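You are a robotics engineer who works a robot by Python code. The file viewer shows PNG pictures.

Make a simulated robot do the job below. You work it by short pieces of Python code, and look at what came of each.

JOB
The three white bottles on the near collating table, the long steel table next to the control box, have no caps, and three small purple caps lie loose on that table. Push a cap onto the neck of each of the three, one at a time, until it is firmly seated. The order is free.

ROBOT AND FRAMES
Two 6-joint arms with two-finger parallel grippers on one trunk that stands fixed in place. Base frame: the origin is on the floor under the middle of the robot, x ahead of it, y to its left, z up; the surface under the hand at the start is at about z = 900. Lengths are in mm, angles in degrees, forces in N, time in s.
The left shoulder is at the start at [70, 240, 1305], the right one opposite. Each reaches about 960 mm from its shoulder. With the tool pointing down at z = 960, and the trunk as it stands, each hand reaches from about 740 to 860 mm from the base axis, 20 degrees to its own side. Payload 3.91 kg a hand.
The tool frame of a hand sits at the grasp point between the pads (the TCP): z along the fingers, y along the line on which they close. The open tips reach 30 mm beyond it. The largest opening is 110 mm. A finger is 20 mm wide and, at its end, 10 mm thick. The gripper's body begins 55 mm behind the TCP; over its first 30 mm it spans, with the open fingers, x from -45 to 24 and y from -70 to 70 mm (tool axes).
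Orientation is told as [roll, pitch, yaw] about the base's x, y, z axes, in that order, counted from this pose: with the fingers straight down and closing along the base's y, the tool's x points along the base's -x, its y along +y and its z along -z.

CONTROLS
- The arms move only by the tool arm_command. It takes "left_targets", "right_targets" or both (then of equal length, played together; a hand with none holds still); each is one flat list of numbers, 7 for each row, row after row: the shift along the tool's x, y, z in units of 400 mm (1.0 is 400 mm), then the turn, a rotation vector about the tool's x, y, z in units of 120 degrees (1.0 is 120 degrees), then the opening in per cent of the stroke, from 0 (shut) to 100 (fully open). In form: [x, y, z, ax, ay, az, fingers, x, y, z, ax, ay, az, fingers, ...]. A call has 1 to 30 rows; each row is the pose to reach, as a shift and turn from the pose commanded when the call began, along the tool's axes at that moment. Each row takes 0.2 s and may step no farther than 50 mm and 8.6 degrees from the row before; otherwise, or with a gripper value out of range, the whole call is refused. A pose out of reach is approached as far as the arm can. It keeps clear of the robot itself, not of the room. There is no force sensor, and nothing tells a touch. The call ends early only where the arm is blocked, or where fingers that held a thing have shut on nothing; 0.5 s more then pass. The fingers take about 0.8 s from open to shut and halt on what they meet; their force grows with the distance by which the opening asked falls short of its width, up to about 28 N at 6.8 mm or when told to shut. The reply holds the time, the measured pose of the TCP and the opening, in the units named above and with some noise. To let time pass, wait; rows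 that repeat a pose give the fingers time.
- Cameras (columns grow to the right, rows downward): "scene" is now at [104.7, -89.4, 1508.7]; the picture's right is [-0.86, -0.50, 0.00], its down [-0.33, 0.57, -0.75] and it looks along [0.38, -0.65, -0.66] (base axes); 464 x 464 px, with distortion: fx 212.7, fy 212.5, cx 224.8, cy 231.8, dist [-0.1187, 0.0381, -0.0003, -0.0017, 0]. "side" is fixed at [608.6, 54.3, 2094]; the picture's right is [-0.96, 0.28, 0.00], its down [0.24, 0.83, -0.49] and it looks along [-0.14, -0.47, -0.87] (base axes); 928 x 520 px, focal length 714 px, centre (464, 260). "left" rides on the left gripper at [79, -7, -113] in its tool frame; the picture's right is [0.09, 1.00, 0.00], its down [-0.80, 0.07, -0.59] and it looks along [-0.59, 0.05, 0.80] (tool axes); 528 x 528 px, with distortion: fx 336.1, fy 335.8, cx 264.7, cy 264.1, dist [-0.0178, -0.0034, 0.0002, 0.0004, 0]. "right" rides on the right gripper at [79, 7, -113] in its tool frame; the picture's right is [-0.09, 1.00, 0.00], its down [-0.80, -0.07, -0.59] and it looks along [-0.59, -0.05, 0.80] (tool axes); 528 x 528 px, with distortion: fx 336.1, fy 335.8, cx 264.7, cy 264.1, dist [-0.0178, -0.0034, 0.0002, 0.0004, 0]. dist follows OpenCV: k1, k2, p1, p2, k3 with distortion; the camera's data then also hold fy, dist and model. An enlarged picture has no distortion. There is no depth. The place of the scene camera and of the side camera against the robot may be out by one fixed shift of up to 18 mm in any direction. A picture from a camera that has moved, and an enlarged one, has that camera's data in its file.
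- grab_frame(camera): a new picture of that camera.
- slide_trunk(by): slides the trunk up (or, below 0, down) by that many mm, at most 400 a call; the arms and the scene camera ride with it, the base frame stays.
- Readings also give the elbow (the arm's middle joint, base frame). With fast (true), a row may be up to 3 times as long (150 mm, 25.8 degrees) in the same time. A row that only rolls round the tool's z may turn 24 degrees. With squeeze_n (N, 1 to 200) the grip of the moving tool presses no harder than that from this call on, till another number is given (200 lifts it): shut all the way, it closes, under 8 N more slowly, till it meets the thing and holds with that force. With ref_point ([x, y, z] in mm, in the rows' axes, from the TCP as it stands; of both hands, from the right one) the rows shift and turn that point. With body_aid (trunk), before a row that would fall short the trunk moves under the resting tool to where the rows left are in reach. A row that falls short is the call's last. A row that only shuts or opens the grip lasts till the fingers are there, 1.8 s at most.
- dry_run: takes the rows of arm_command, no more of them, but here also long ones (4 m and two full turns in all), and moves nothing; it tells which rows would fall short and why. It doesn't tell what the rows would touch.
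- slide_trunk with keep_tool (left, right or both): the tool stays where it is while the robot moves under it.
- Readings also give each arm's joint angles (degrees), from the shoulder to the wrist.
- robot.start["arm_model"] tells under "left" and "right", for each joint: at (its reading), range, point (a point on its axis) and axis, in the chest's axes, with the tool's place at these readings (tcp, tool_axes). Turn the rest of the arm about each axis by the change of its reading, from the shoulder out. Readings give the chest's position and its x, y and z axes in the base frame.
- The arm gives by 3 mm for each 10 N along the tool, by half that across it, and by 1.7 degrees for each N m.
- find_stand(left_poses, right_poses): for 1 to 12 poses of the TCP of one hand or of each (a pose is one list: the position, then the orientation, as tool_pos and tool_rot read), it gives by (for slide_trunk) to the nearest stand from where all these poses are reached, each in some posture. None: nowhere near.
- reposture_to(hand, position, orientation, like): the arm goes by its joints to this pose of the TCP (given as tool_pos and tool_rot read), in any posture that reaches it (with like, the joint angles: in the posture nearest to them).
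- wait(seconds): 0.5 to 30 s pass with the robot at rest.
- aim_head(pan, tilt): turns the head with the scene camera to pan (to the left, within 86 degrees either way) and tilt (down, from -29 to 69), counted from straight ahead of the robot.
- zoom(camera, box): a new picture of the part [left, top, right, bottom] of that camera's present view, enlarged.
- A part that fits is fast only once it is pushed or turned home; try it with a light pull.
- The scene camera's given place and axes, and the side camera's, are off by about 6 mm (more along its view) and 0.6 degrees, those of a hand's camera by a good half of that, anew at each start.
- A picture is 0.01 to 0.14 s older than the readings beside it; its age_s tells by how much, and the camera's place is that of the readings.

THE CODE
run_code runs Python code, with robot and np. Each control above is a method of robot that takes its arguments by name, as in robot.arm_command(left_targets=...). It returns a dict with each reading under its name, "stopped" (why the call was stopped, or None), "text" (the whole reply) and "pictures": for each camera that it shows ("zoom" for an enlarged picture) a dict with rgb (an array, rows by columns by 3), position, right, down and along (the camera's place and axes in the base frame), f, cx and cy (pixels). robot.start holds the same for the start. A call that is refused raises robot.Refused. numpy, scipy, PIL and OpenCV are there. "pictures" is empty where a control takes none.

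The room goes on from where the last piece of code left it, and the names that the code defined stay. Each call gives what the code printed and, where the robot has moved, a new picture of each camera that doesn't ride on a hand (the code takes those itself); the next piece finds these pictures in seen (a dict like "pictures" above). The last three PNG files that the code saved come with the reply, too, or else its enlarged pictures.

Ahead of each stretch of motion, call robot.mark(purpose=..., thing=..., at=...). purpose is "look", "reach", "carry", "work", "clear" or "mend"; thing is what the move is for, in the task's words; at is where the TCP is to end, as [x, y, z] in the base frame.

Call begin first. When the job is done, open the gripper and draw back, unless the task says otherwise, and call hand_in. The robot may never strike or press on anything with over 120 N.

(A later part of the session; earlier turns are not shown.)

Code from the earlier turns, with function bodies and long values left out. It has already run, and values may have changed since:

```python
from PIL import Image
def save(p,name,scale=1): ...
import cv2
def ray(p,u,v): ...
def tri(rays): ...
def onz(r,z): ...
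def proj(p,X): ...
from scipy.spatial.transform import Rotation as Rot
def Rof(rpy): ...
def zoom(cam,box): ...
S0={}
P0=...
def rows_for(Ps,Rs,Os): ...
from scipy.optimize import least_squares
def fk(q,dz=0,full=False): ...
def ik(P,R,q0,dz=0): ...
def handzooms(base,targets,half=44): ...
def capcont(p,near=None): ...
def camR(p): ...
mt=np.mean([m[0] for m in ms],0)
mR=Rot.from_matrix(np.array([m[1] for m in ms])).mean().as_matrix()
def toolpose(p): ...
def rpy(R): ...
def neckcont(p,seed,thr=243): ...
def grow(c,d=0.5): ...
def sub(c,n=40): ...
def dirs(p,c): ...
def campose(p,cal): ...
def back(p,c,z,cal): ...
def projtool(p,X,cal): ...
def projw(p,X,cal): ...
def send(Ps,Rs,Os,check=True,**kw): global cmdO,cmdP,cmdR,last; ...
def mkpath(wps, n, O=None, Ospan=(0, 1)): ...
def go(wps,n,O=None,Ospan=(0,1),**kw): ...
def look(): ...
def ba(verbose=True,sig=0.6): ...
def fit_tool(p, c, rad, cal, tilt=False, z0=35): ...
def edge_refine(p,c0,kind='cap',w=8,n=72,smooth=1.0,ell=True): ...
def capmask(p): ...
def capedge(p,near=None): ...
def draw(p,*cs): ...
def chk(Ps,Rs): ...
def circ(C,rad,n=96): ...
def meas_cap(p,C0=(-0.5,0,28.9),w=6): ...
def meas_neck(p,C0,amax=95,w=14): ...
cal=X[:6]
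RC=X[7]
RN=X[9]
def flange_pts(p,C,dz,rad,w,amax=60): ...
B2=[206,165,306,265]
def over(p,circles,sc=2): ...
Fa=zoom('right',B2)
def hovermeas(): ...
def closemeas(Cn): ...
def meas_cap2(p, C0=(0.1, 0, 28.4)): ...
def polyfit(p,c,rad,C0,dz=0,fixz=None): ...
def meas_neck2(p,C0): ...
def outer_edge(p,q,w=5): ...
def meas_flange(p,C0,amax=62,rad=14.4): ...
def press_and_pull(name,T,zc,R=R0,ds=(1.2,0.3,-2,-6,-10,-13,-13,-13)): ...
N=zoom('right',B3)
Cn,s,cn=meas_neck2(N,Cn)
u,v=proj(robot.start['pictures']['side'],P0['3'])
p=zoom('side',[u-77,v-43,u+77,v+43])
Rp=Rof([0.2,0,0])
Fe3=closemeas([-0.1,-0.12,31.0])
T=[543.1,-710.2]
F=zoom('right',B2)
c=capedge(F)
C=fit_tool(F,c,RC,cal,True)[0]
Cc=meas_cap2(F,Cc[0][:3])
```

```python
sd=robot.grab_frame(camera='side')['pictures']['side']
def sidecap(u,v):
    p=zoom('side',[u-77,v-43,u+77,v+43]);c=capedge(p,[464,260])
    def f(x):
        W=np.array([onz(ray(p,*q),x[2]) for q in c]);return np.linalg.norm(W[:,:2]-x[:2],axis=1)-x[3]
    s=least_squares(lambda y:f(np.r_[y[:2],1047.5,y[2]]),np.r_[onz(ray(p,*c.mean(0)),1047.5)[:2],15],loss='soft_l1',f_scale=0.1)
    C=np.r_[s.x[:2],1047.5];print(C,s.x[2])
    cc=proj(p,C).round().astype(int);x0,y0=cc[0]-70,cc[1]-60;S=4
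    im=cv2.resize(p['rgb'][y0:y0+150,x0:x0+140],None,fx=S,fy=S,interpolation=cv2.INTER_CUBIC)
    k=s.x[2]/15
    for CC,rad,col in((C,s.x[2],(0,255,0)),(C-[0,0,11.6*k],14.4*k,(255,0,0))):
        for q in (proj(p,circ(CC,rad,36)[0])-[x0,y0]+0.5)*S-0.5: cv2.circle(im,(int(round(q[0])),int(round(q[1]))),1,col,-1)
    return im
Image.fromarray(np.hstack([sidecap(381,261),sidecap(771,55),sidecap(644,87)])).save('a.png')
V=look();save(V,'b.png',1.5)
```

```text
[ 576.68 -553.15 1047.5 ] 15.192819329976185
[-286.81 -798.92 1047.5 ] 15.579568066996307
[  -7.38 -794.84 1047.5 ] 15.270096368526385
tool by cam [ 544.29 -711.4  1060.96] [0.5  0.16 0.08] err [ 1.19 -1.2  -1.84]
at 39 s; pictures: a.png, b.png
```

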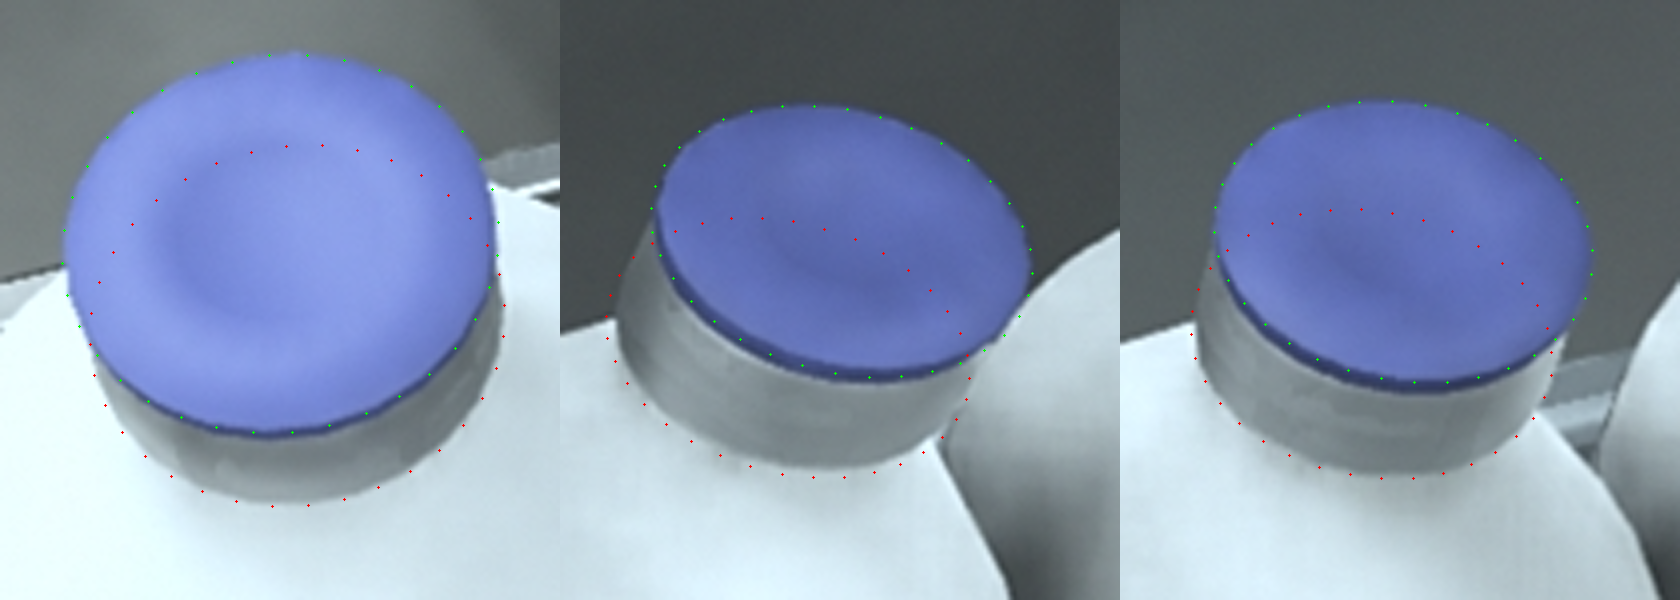

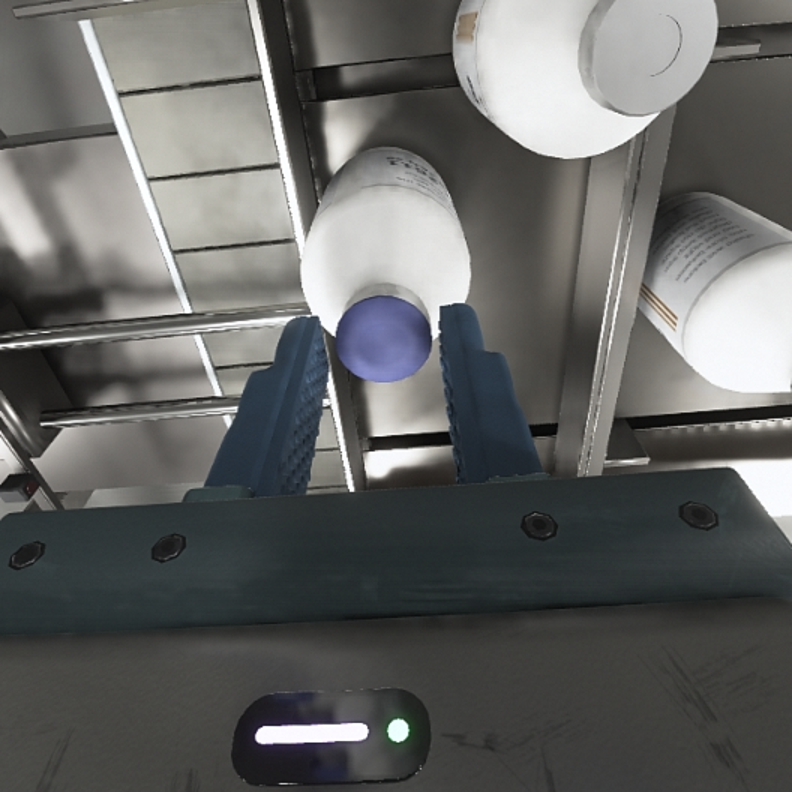

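```python
T=[543.0,-709.7]
send([T+[1064.5]],[Rp],[32],check=False)
F=zoom('right',B2);c=capedge(F);C=fit_tool(F,c,RC,cal,True)[0];print(C)
Cc=meas_cap2(F,C[:3]);Cc=meas_cap2(F,Cc[0][:3]);print(Cc)
Image.fromarray(over(F,[(Cc[0][:3]+[0,0,11.6],14.4),(Cc[0][:3],RC)])).save('b.png')
```

```text
cmd [ 543.  -709.7 1064.5] read [542.0, -710.0, 1064.9] [0.6, 0.3, 0.0] open 35.1 q [29.3, 50.2, 0.0, 59.0, 42.9, -97.7, -23.4] stop None t 39.2
[-0.3   0.02 29.26 -2.53 -1.01]
(array([-0.32, -0.04, 28.73, 14.58]), 0.023)
at 39 s; pictures: scene, side, b.png
```

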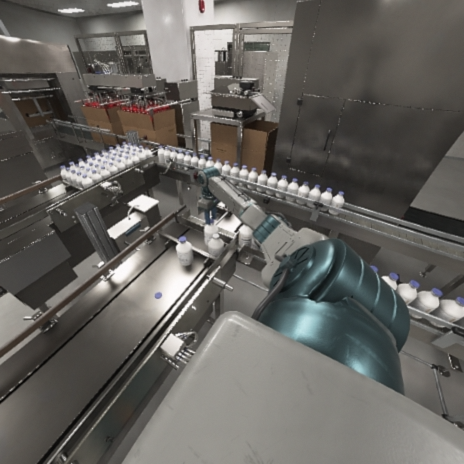

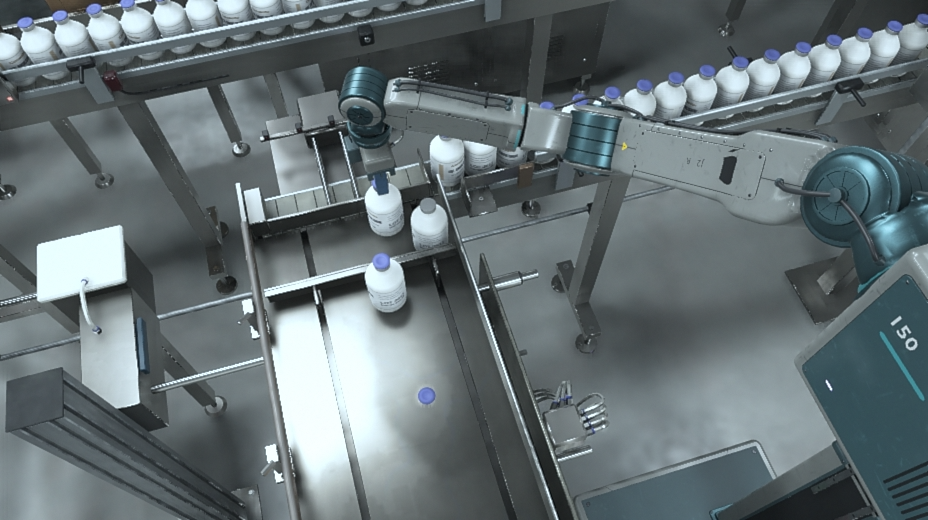

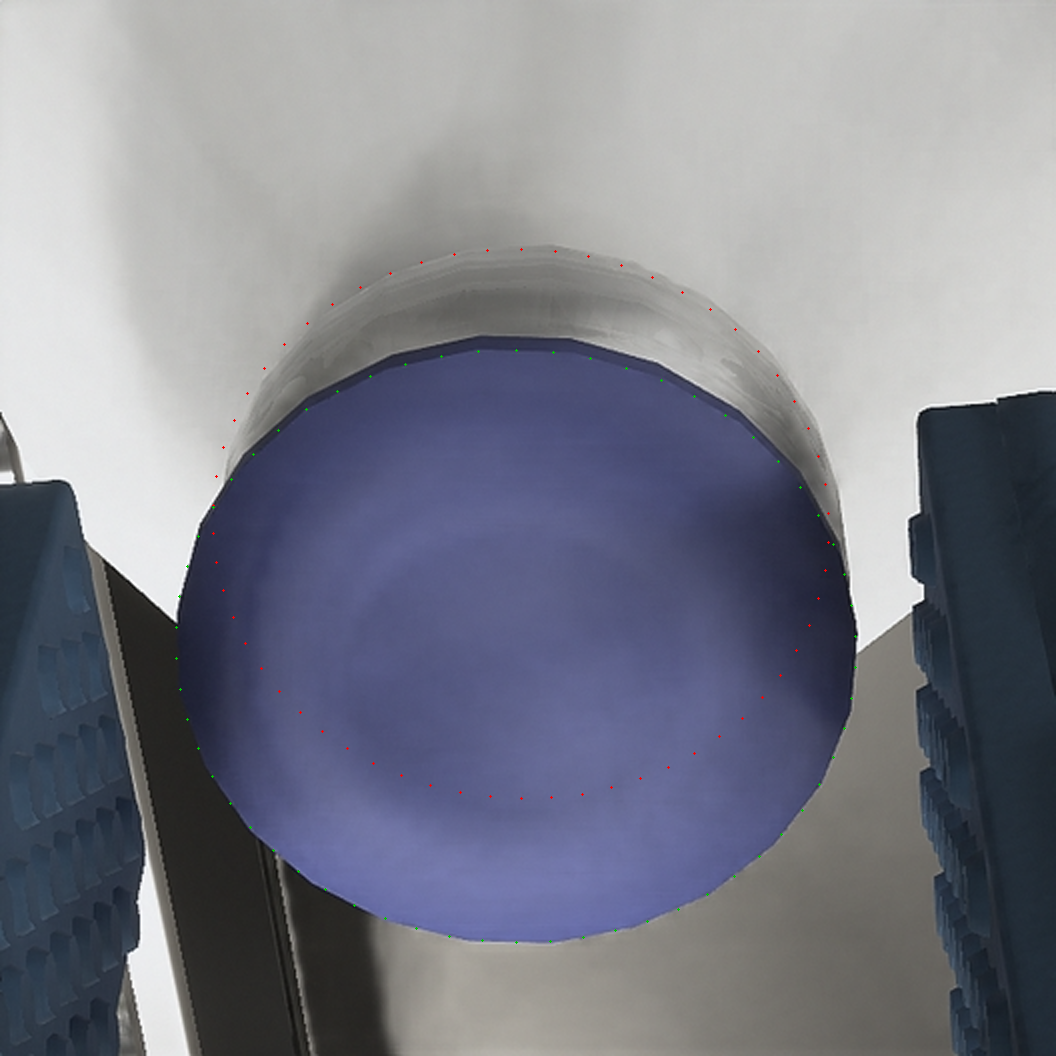

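```python
T=[543.1,-709.6]
send([T+[1065.2]]*2,[Rp]*2,[32,0],check=False,squeeze_n=15)
F=zoom('right',B2)
Cc=meas_cap2(F,[-0.3,-0.1,29.4]);Cc=meas_cap2(F,Cc[0][:3]);print(Cc)
Image.fromarray(over(F,[(Cc[0][:3]+[0,0,11.6],14.4),(Cc[0][:3],RC)])).save('b.png')
```

```text
cmd [ 543.1 -709.6 1065.2] read [543.0, -708.9, 1065.5] [0.1, 0.1, -0.1] open 28.8 q [29.2, 50.2, 0.0, 59.4, 42.8, -97.7, -23.1] stop None t 40.3
(array([-0.54, -0.22, 30.33, 14.71]), 0.021)
at 40 s; pictures: scene, side, b.png
```

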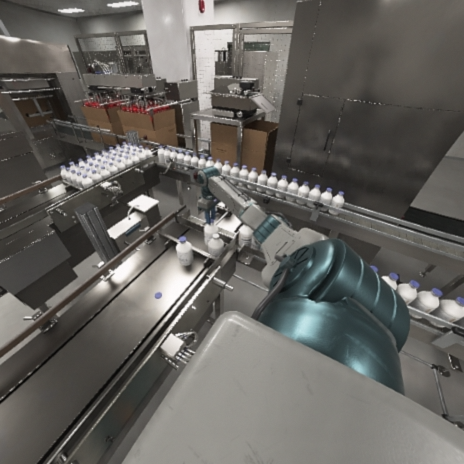

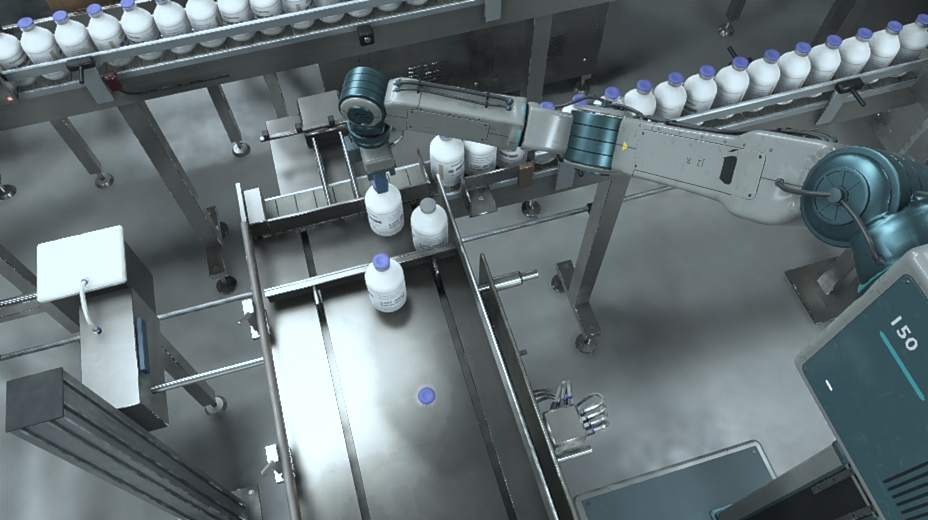

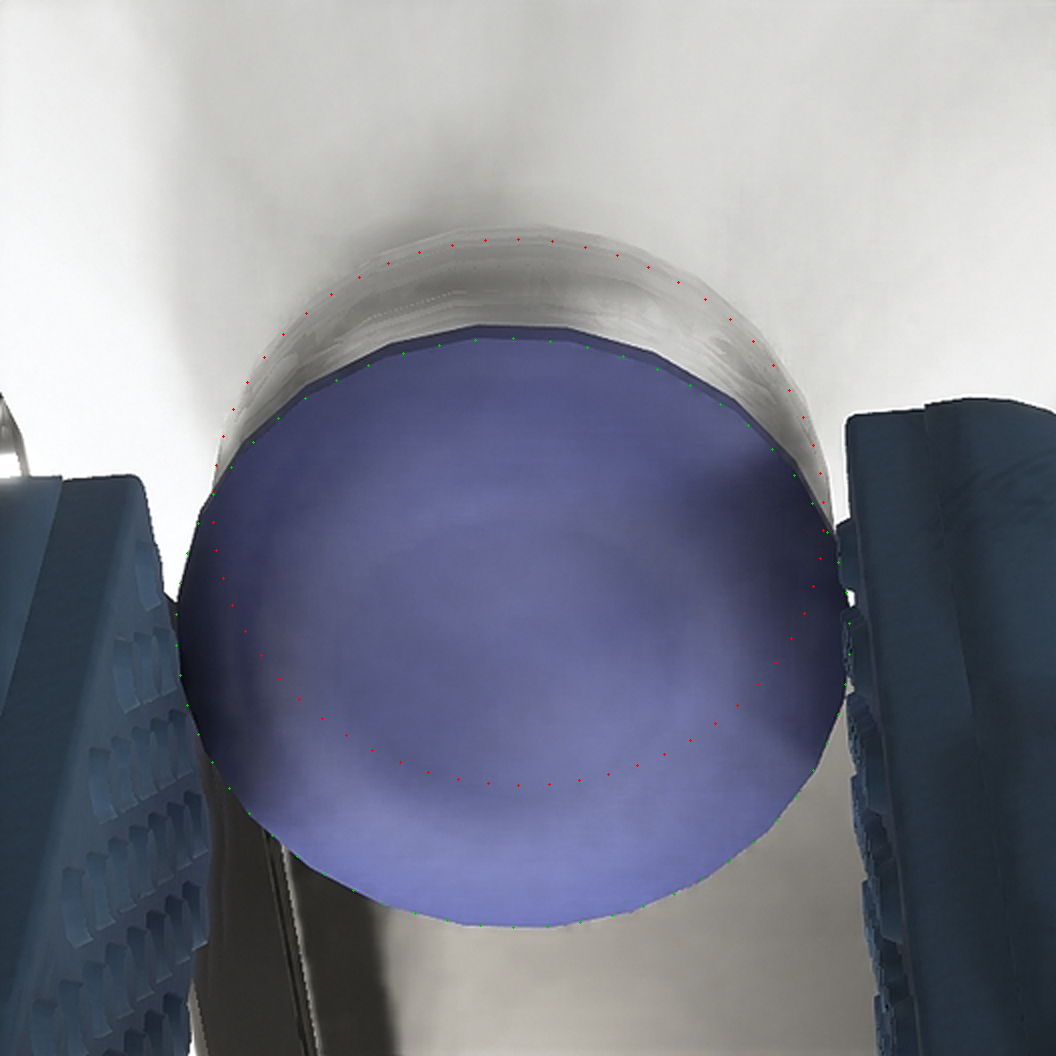

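```python
Fp3,Fq3=press_and_pull('second',T,1064.5,Rp,ds=(-1,-3.5,-6.5,-9,-10.5,-10.5))
```

```text
cmd [ 543.1 -709.6 1054. ] read [542.9, -708.6, 1063.9] [-0.2, -0.5, -0.1] open 28.9 q [29.5, 49.8, 0.0, 58.5, 42.2, -96.8, -23.7] stop None t 41.5
tool by cam [ 543.68 -709.69 1062.66] [-0.22 -0.35  0.03] err [ 0.58 -0.09  8.66]
(array([-0.56, -0.07, 29.03,  0.1 ]), 0.021)
cmd [ 543.1 -709.6 1069. ] read [542.6, -709.8, 1069.8] [0.1, 0.0, -0.1] open 28.9 q [29.2, 50.4, 0.0, 59.8, 42.9, -98.1, -22.9] stop None t 42.7
tool by cam [ 543.16 -710.6  1070.16] [ 0.08 -0.09 -0.05] err [ 0.06 -1.    1.16]
(array([-0.39, -0.1 , 28.72, 15.  ]), 0.017)
at 43 s; pictures: scene, side, a.png, b.png
```

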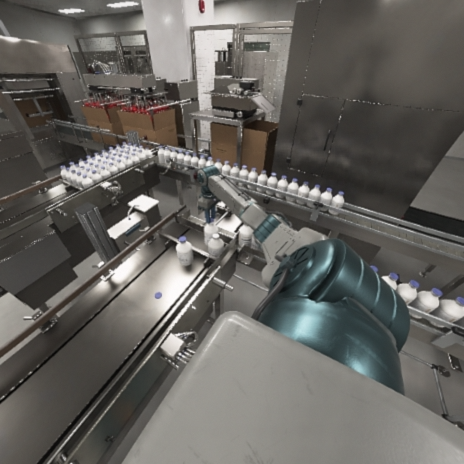

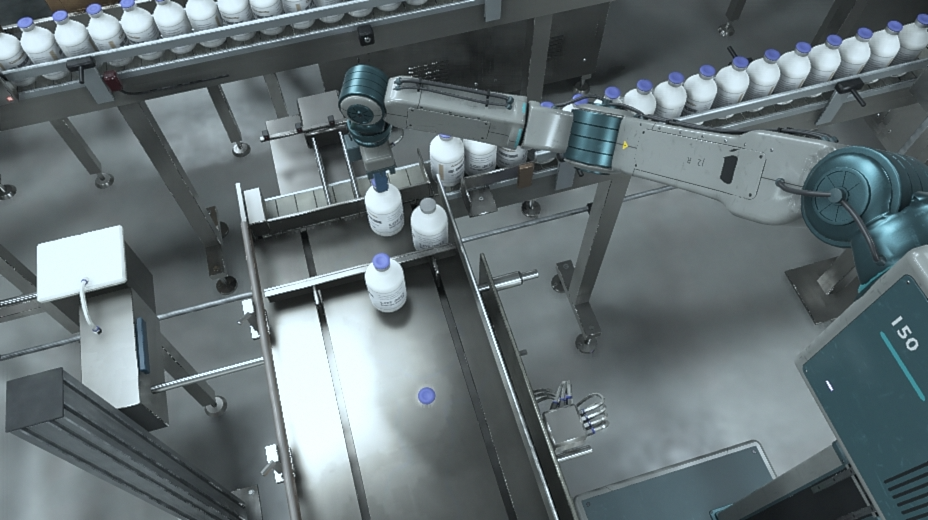

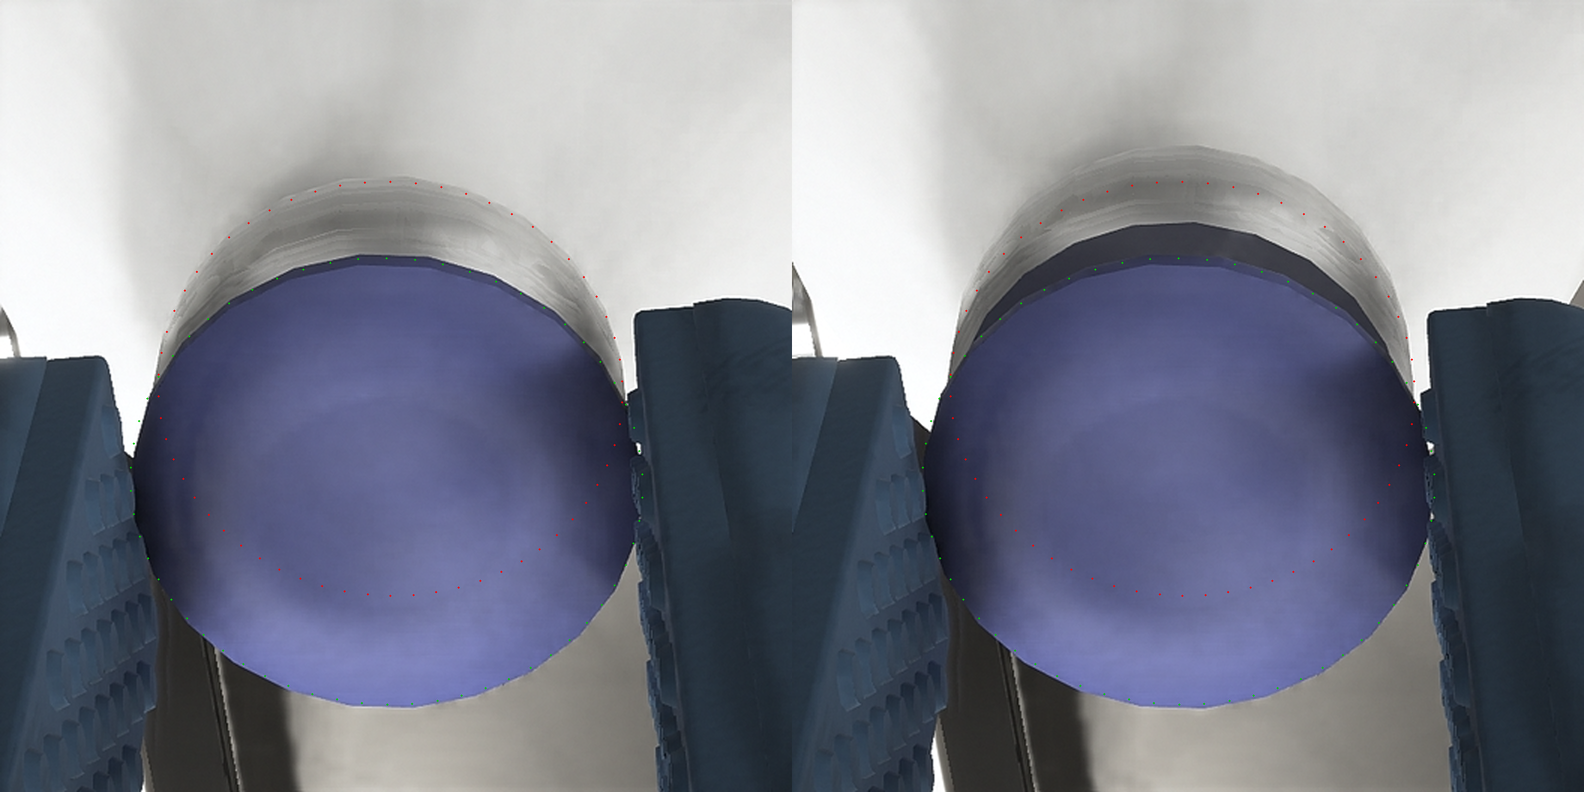

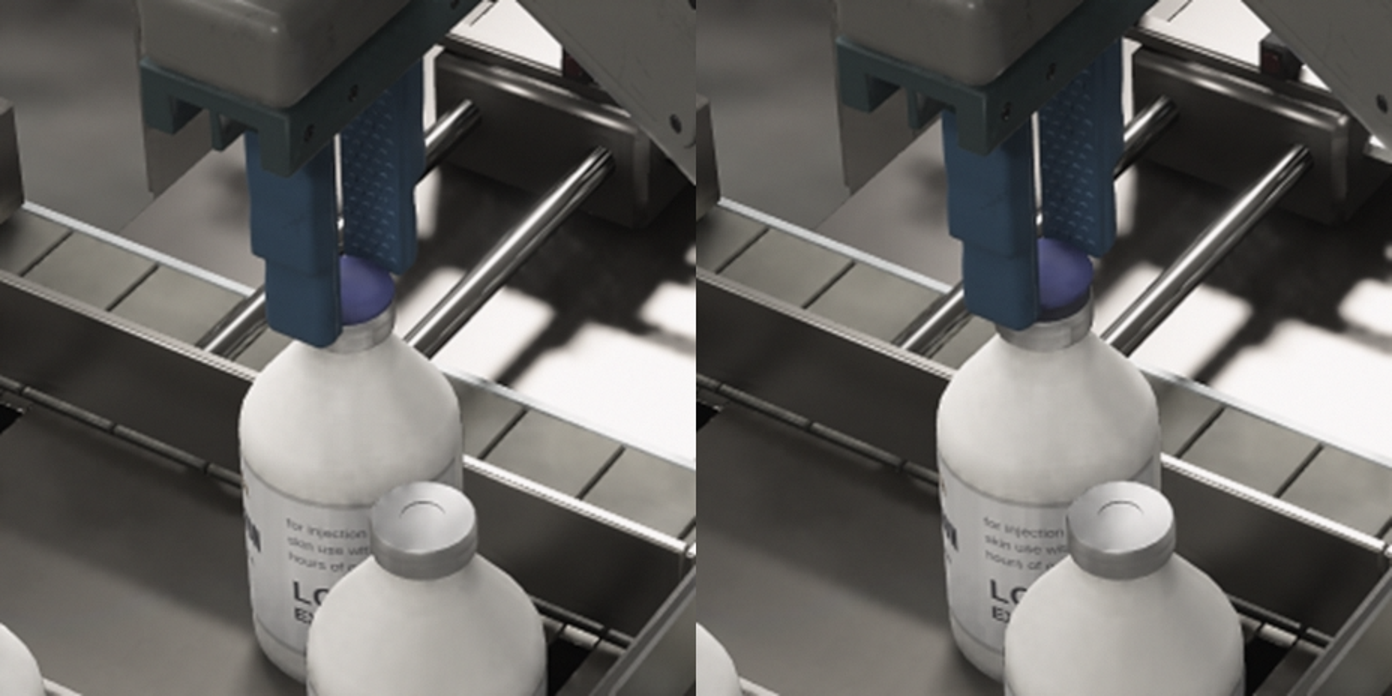

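```python
T=[542.6,-709.7]
robot.mark(purpose='mend',thing='lift the second cap clear and set it on the neck again',at=[T[0],T[1],1064])
send([T+[z] for z in (1078,1090,1094,1087,1075,1068.5,1067)],[Rp]*7,[0]*7)
V=look();F=zoom('right',B2);Cc=meas_cap2(F,[-0.4,-0.1,28.8]);print(Cc)
Image.fromarray(over(F,[(Cc[0][:3]+[0,0,12+2.8],14.4),(Cc[0][:3]+[0,0,2.1+2.8],RN)])).save('b.png')
# bottle 2's neck lies almost straight under the camera and gives the hand's place
def ref2():
    p=zoom('right',[375,0,490,115]);return p
Rf=ref2();save(Rf,'c.png')
```

```text
cmd [ 542.6 -709.7 1067. ] read [542.9, -708.5, 1066.7] [0.1, 0.0, -0.2] open 28.9 q [29.2, 50.3, 0.0, 59.5, 42.8, -97.9, -23.0] stop None t 44.5
tool by cam [ 543.08 -709.42 1066.65] [0.11 0.06 0.04] err [ 0.48  0.28 -0.35]
(array([-0.42, -0.11, 28.76, -0.52]), 0.019)
at 44 s; pictures: scene, side, b.png, c.png
```

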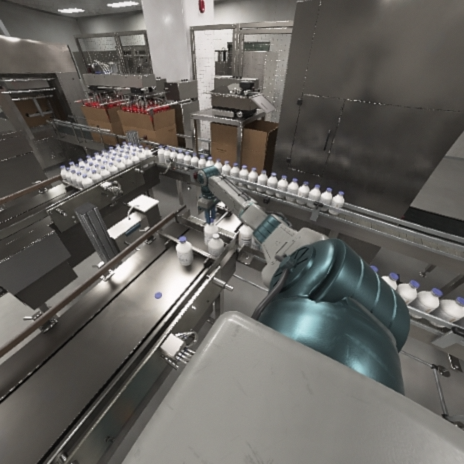

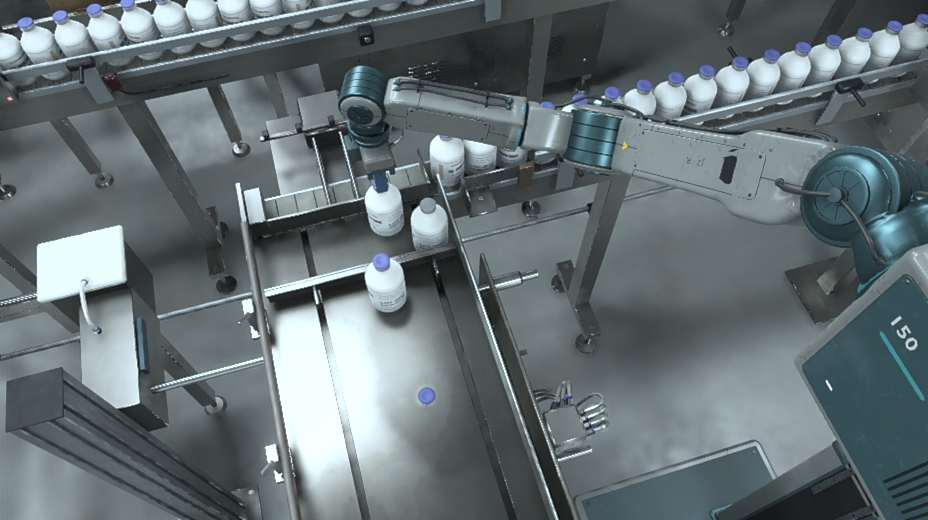

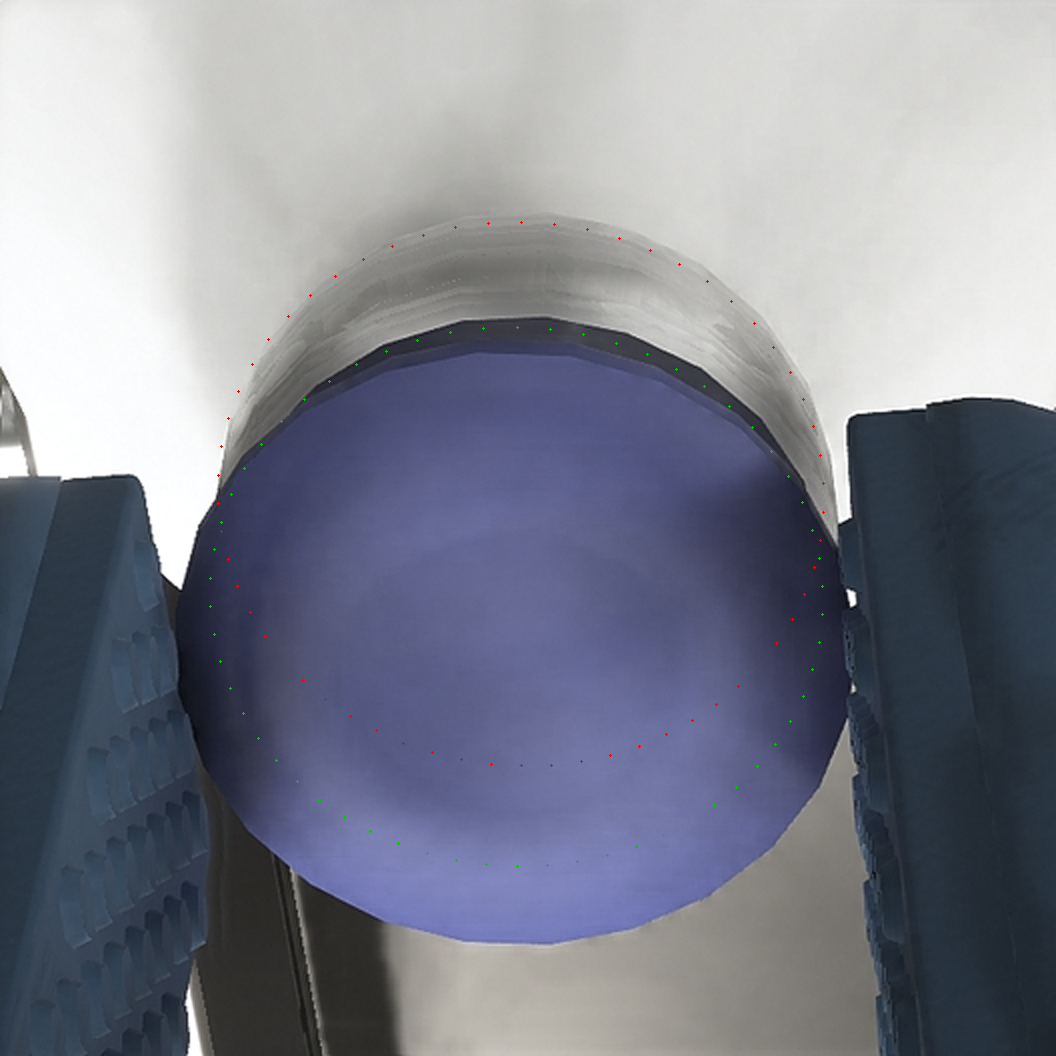

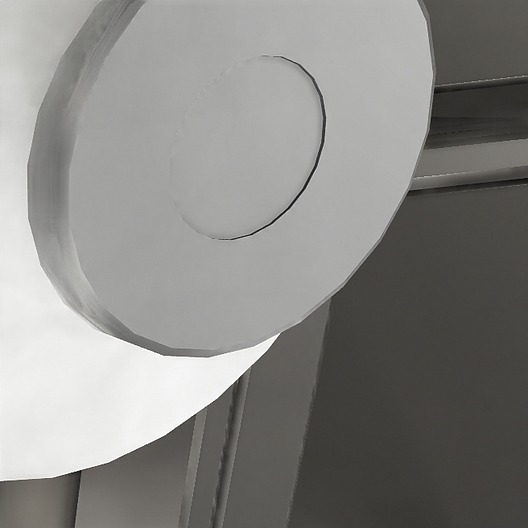

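```python
pts=np.array([[70,200],[85,270],[120,325],[200,350],[300,310],[380,220],[425,100],[110,70],[150,20]],float)
C2=fit_tool(Rf,pts,RN,cal)[0]
for w in (6,3,2):
    q=projtool(Rf,circ(C2,RN,192)[0],cal);c=edge_refine(Rf,q,'neck',w if w<6 else 3,ell=False,smooth=0.7)[q[:,1]>8];C2,s=polyfit(Rf,c,RN,C2)
print('neck2',C2,s)
W,a=circ([0,0.1,33.8],RN,192);c3=edge_refine(F,projtool(F,W,cal),'abs',4,ell=False,smooth=0.7)[abs(a-3)<38]
print('neck3 free',polyfit(F,c3,RN,[0,0,33.8]))
R_=mR@Rot.from_rotvec(cal[:3],degrees=True).as_matrix();o=mt+cal[3:6];d=dirs(F,c3)@R_.T
for z in (33,33.5,34,34.5,35):
    Wp=o+d*((z-o[2])/d[:,2])[:,None];print(z,least_squares(lambda x:np.linalg.norm(Wp[:,:2]-x,axis=1)-RN,[0,0]).x)
sd=seen['side'];u2,v2=proj(sd,[542,-712,1046]);ps=zoom('side',[u2-27,v2-15,u2+27,v2+15]);save(ps,'c.png',1.5)
Image.fromarray(np.hstack([draw(Rf,c),draw(F,c3)])).save('b.png')
```

```text
neck2 [68.64 71.95 43.17  0.96] 0.074
neck3 free (array([-0.82,  0.15, 35.45,  9.85]), 0.008)
33 [0.28 0.33]
33.5 [0.06 0.29]
34 [-0.16  0.26]
34.5 [-0.39  0.22]
35 [-0.61  0.18]
at 44 s; pictures: c.png, b.png
```

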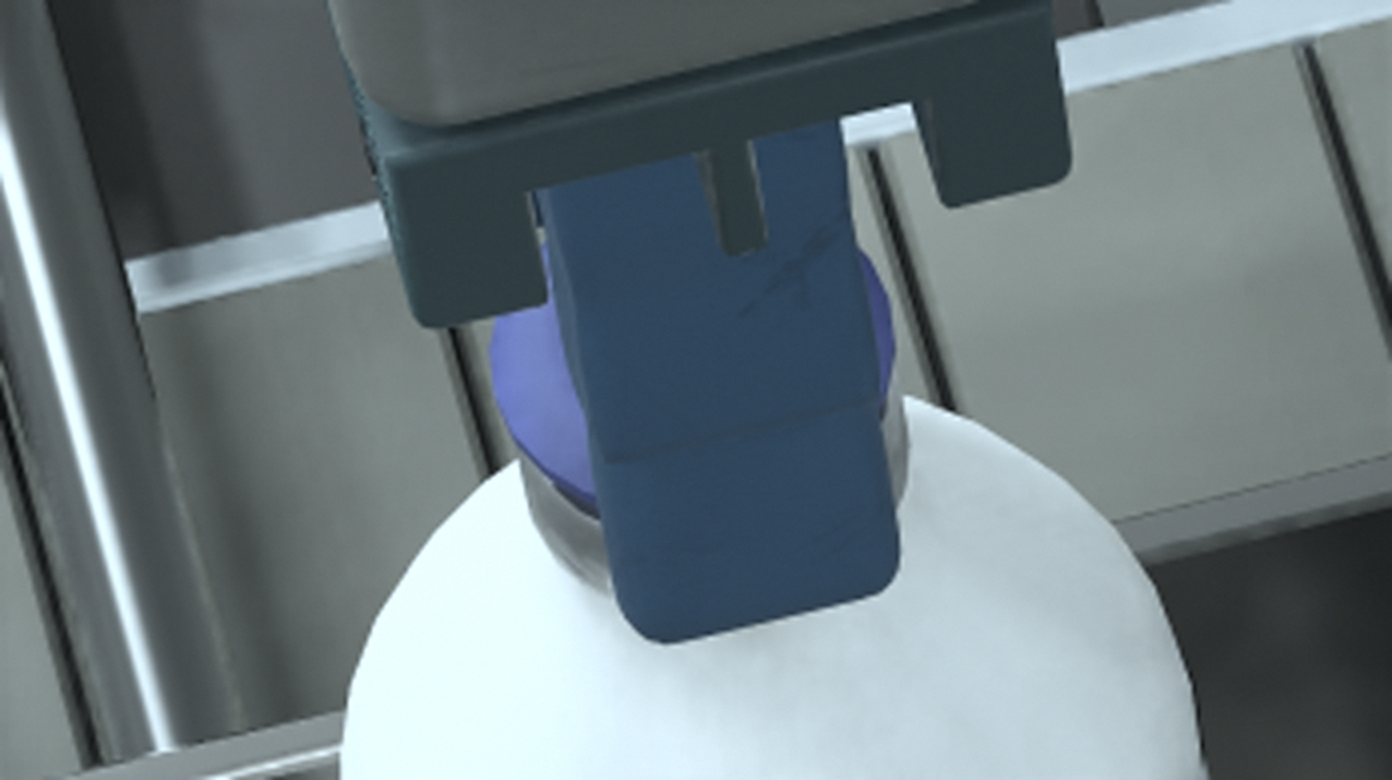

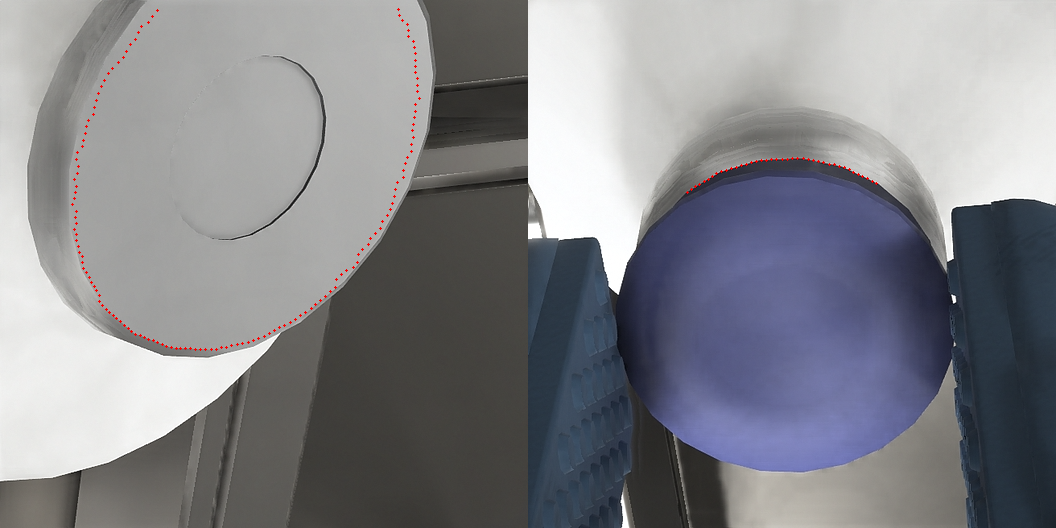

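```python
T=[542.6,-709.5]
send([T+[1065],T+[1063.8],T+[1063.8],T+[1063.8]],[Rp]*4,[0,0,0,32],check=False)
def restmeas(name='b.png'):
    F=zoom('right',B2);c=capedge(F);C=fit_tool(F,c,RC,cal,True)[0]
    Cc=meas_cap2(F,C[:3]);Cc=meas_cap2(F,Cc[0][:3]);print(Cc)
    Image.fromarray(over(F,[(Cc[0][:3]+[0,0,12],14.4),(Cc[0][:3],RC)])).save(name);return F,Cc[0]
Fo2,Cc=restmeas('a.png')
```

```text
cmd [ 542.6 -709.5 1063.8] read [543.1, -708.3, 1062.4] [0.2, 0.1, -0.1] open 35.1 q [29.2, 50.0, 0.0, 59.2, 42.6, -97.5, -23.2] stop None t 45.7
(array([ 0.18, -0.1 , 27.71, -0.18]), 0.022)
at 46 s; pictures: scene, side, a.png
```

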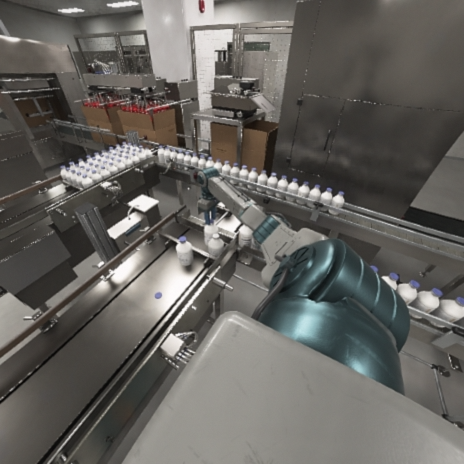

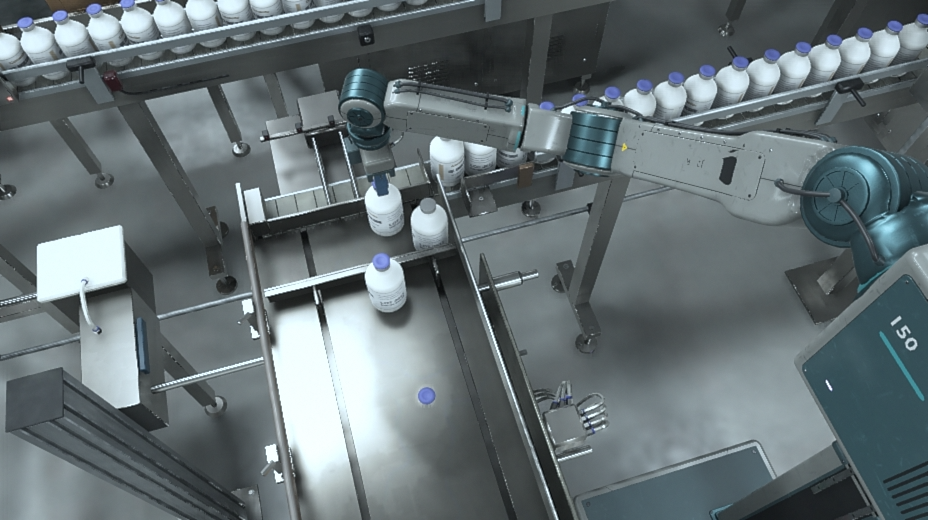

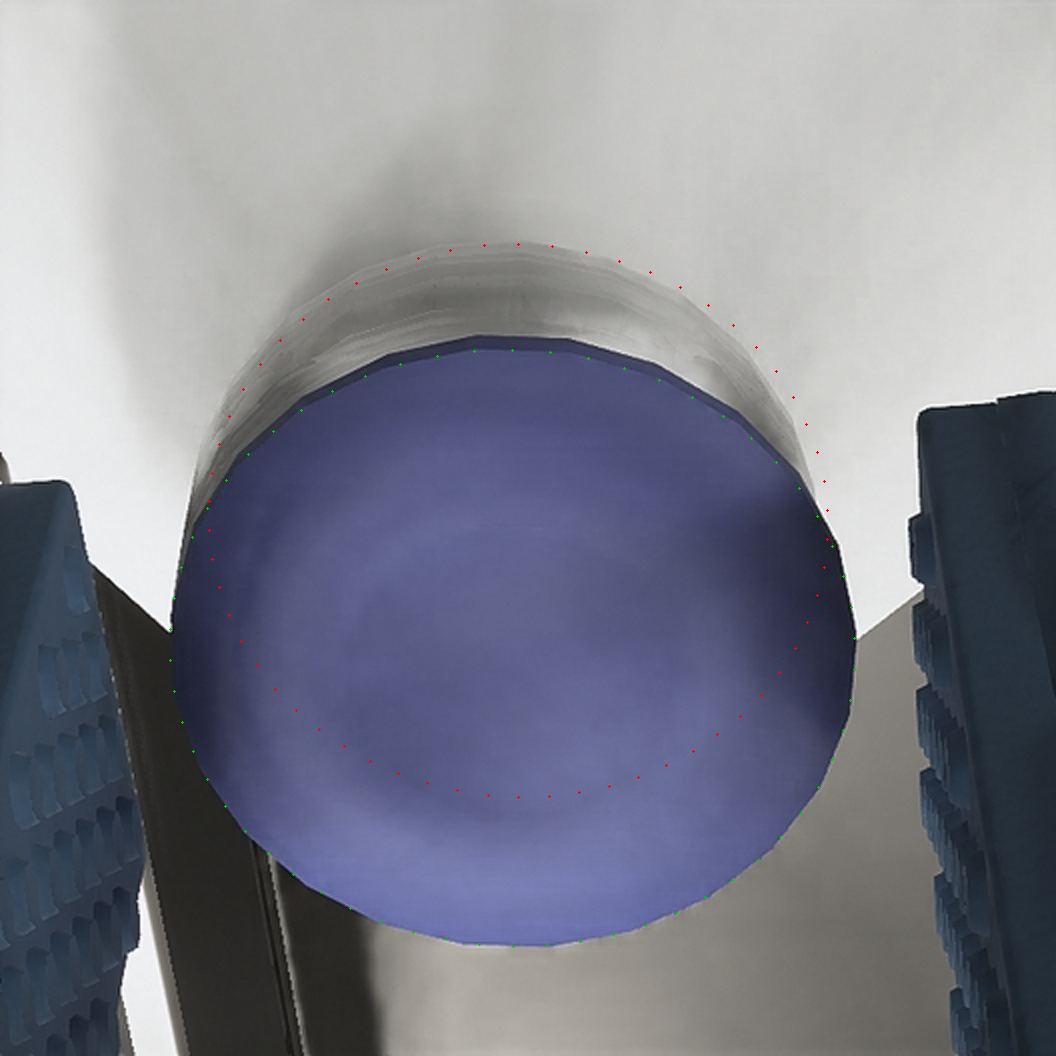

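```python
T=[542.6,-709.9]
robot.mark(purpose='work',thing='press second cap home with the fingertips',at=[T[0],T[1],1067.5])
zs=[1071,1075,1075,1074,1072,1069,1065,1061,1057,1054,1054,1054]
Os=[32,32,6,6,6,6,6,6,6,6,6,6]
send([T+[z] for z in zs],[Rp]*len(zs),Os)
V=look();Ft=zoom('right',B2);save(Ft,'a.png',2)
sc=robot.grab_frame(camera='scene')['pictures']['scene'];u,v=proj(sc,[T[0]-2,T[1]+2,1050]);save(zoom('scene',[u-20,v-20,u+20,v+20]),'c.png',2)
```

```text
cmd [ 542.6 -709.9 1054. ] read [542.3, -709.3, 1069.1] [-0.2, -0.3, 0.1] open 10.1 q [29.7, 50.0, 0.0, 58.6, 42.1, -97.1, -23.8] stop None t 50.8
tool by cam [ 543.97 -709.08 1067.15] [-0.41 -0.32  0.3 ] err [ 1.37  0.82 13.15]
at 51 s; pictures: scene, side, a.png, c.png
```

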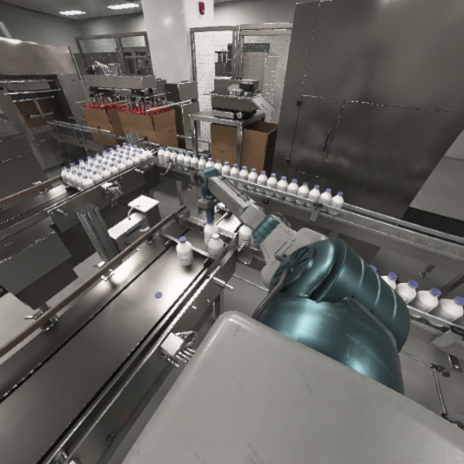

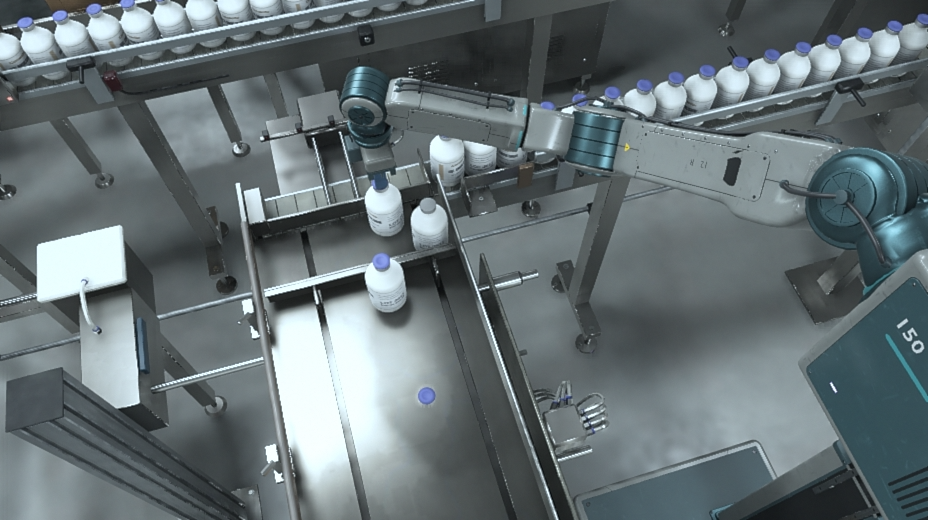

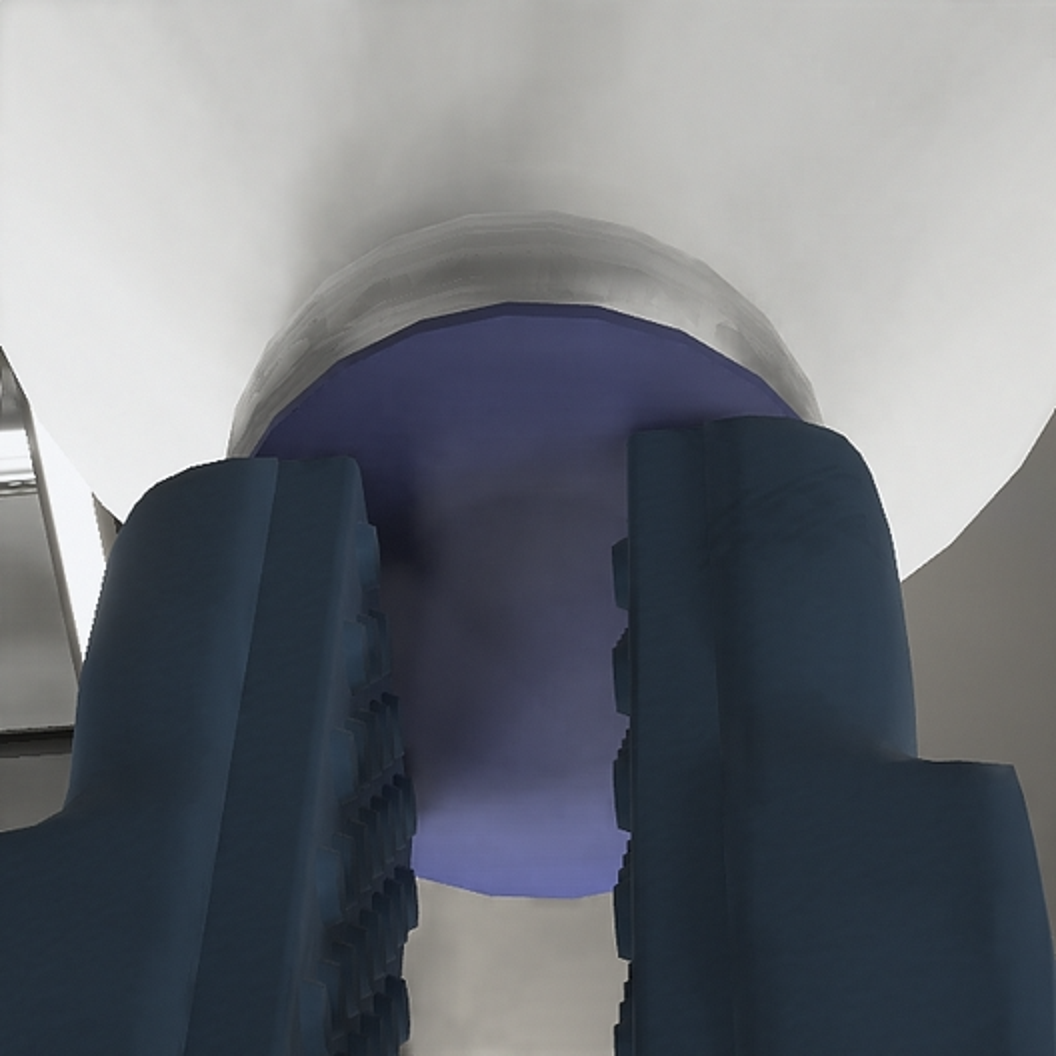

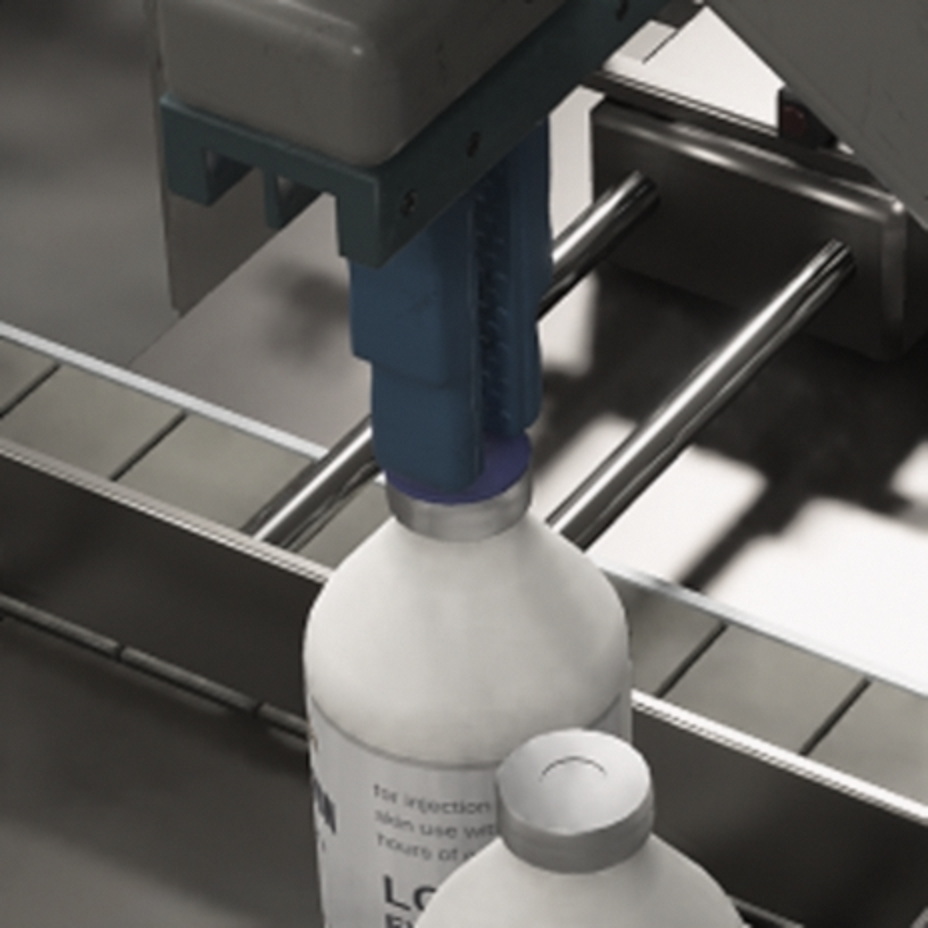

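```python
T=[542.6,-709.7]
robot.mark(purpose='work',thing='check second cap with a light pull',at=[T[0],T[1],1069.5])
zs=[1062,1069,1072,1072,1068,1065.4]
Os=[6,6,6,32,32,32]
send([T+[z] for z in zs],[Rp]*len(zs),Os)
Fo3,Cc=restmeas('a.png')
```

```text
cmd [ 542.6 -709.7 1065.4] read [542.4, -709.0, 1066.6] [0.2, 0.0, 0.1] open 35.4 q [29.0, 50.3, 0.0, 59.6, 42.9, -97.8, -23.2] stop None t 52.8
(array([-1.28, -0.36, 31.55,  0.18]), 0.016)
at 53 s; pictures: scene, side, a.png
```

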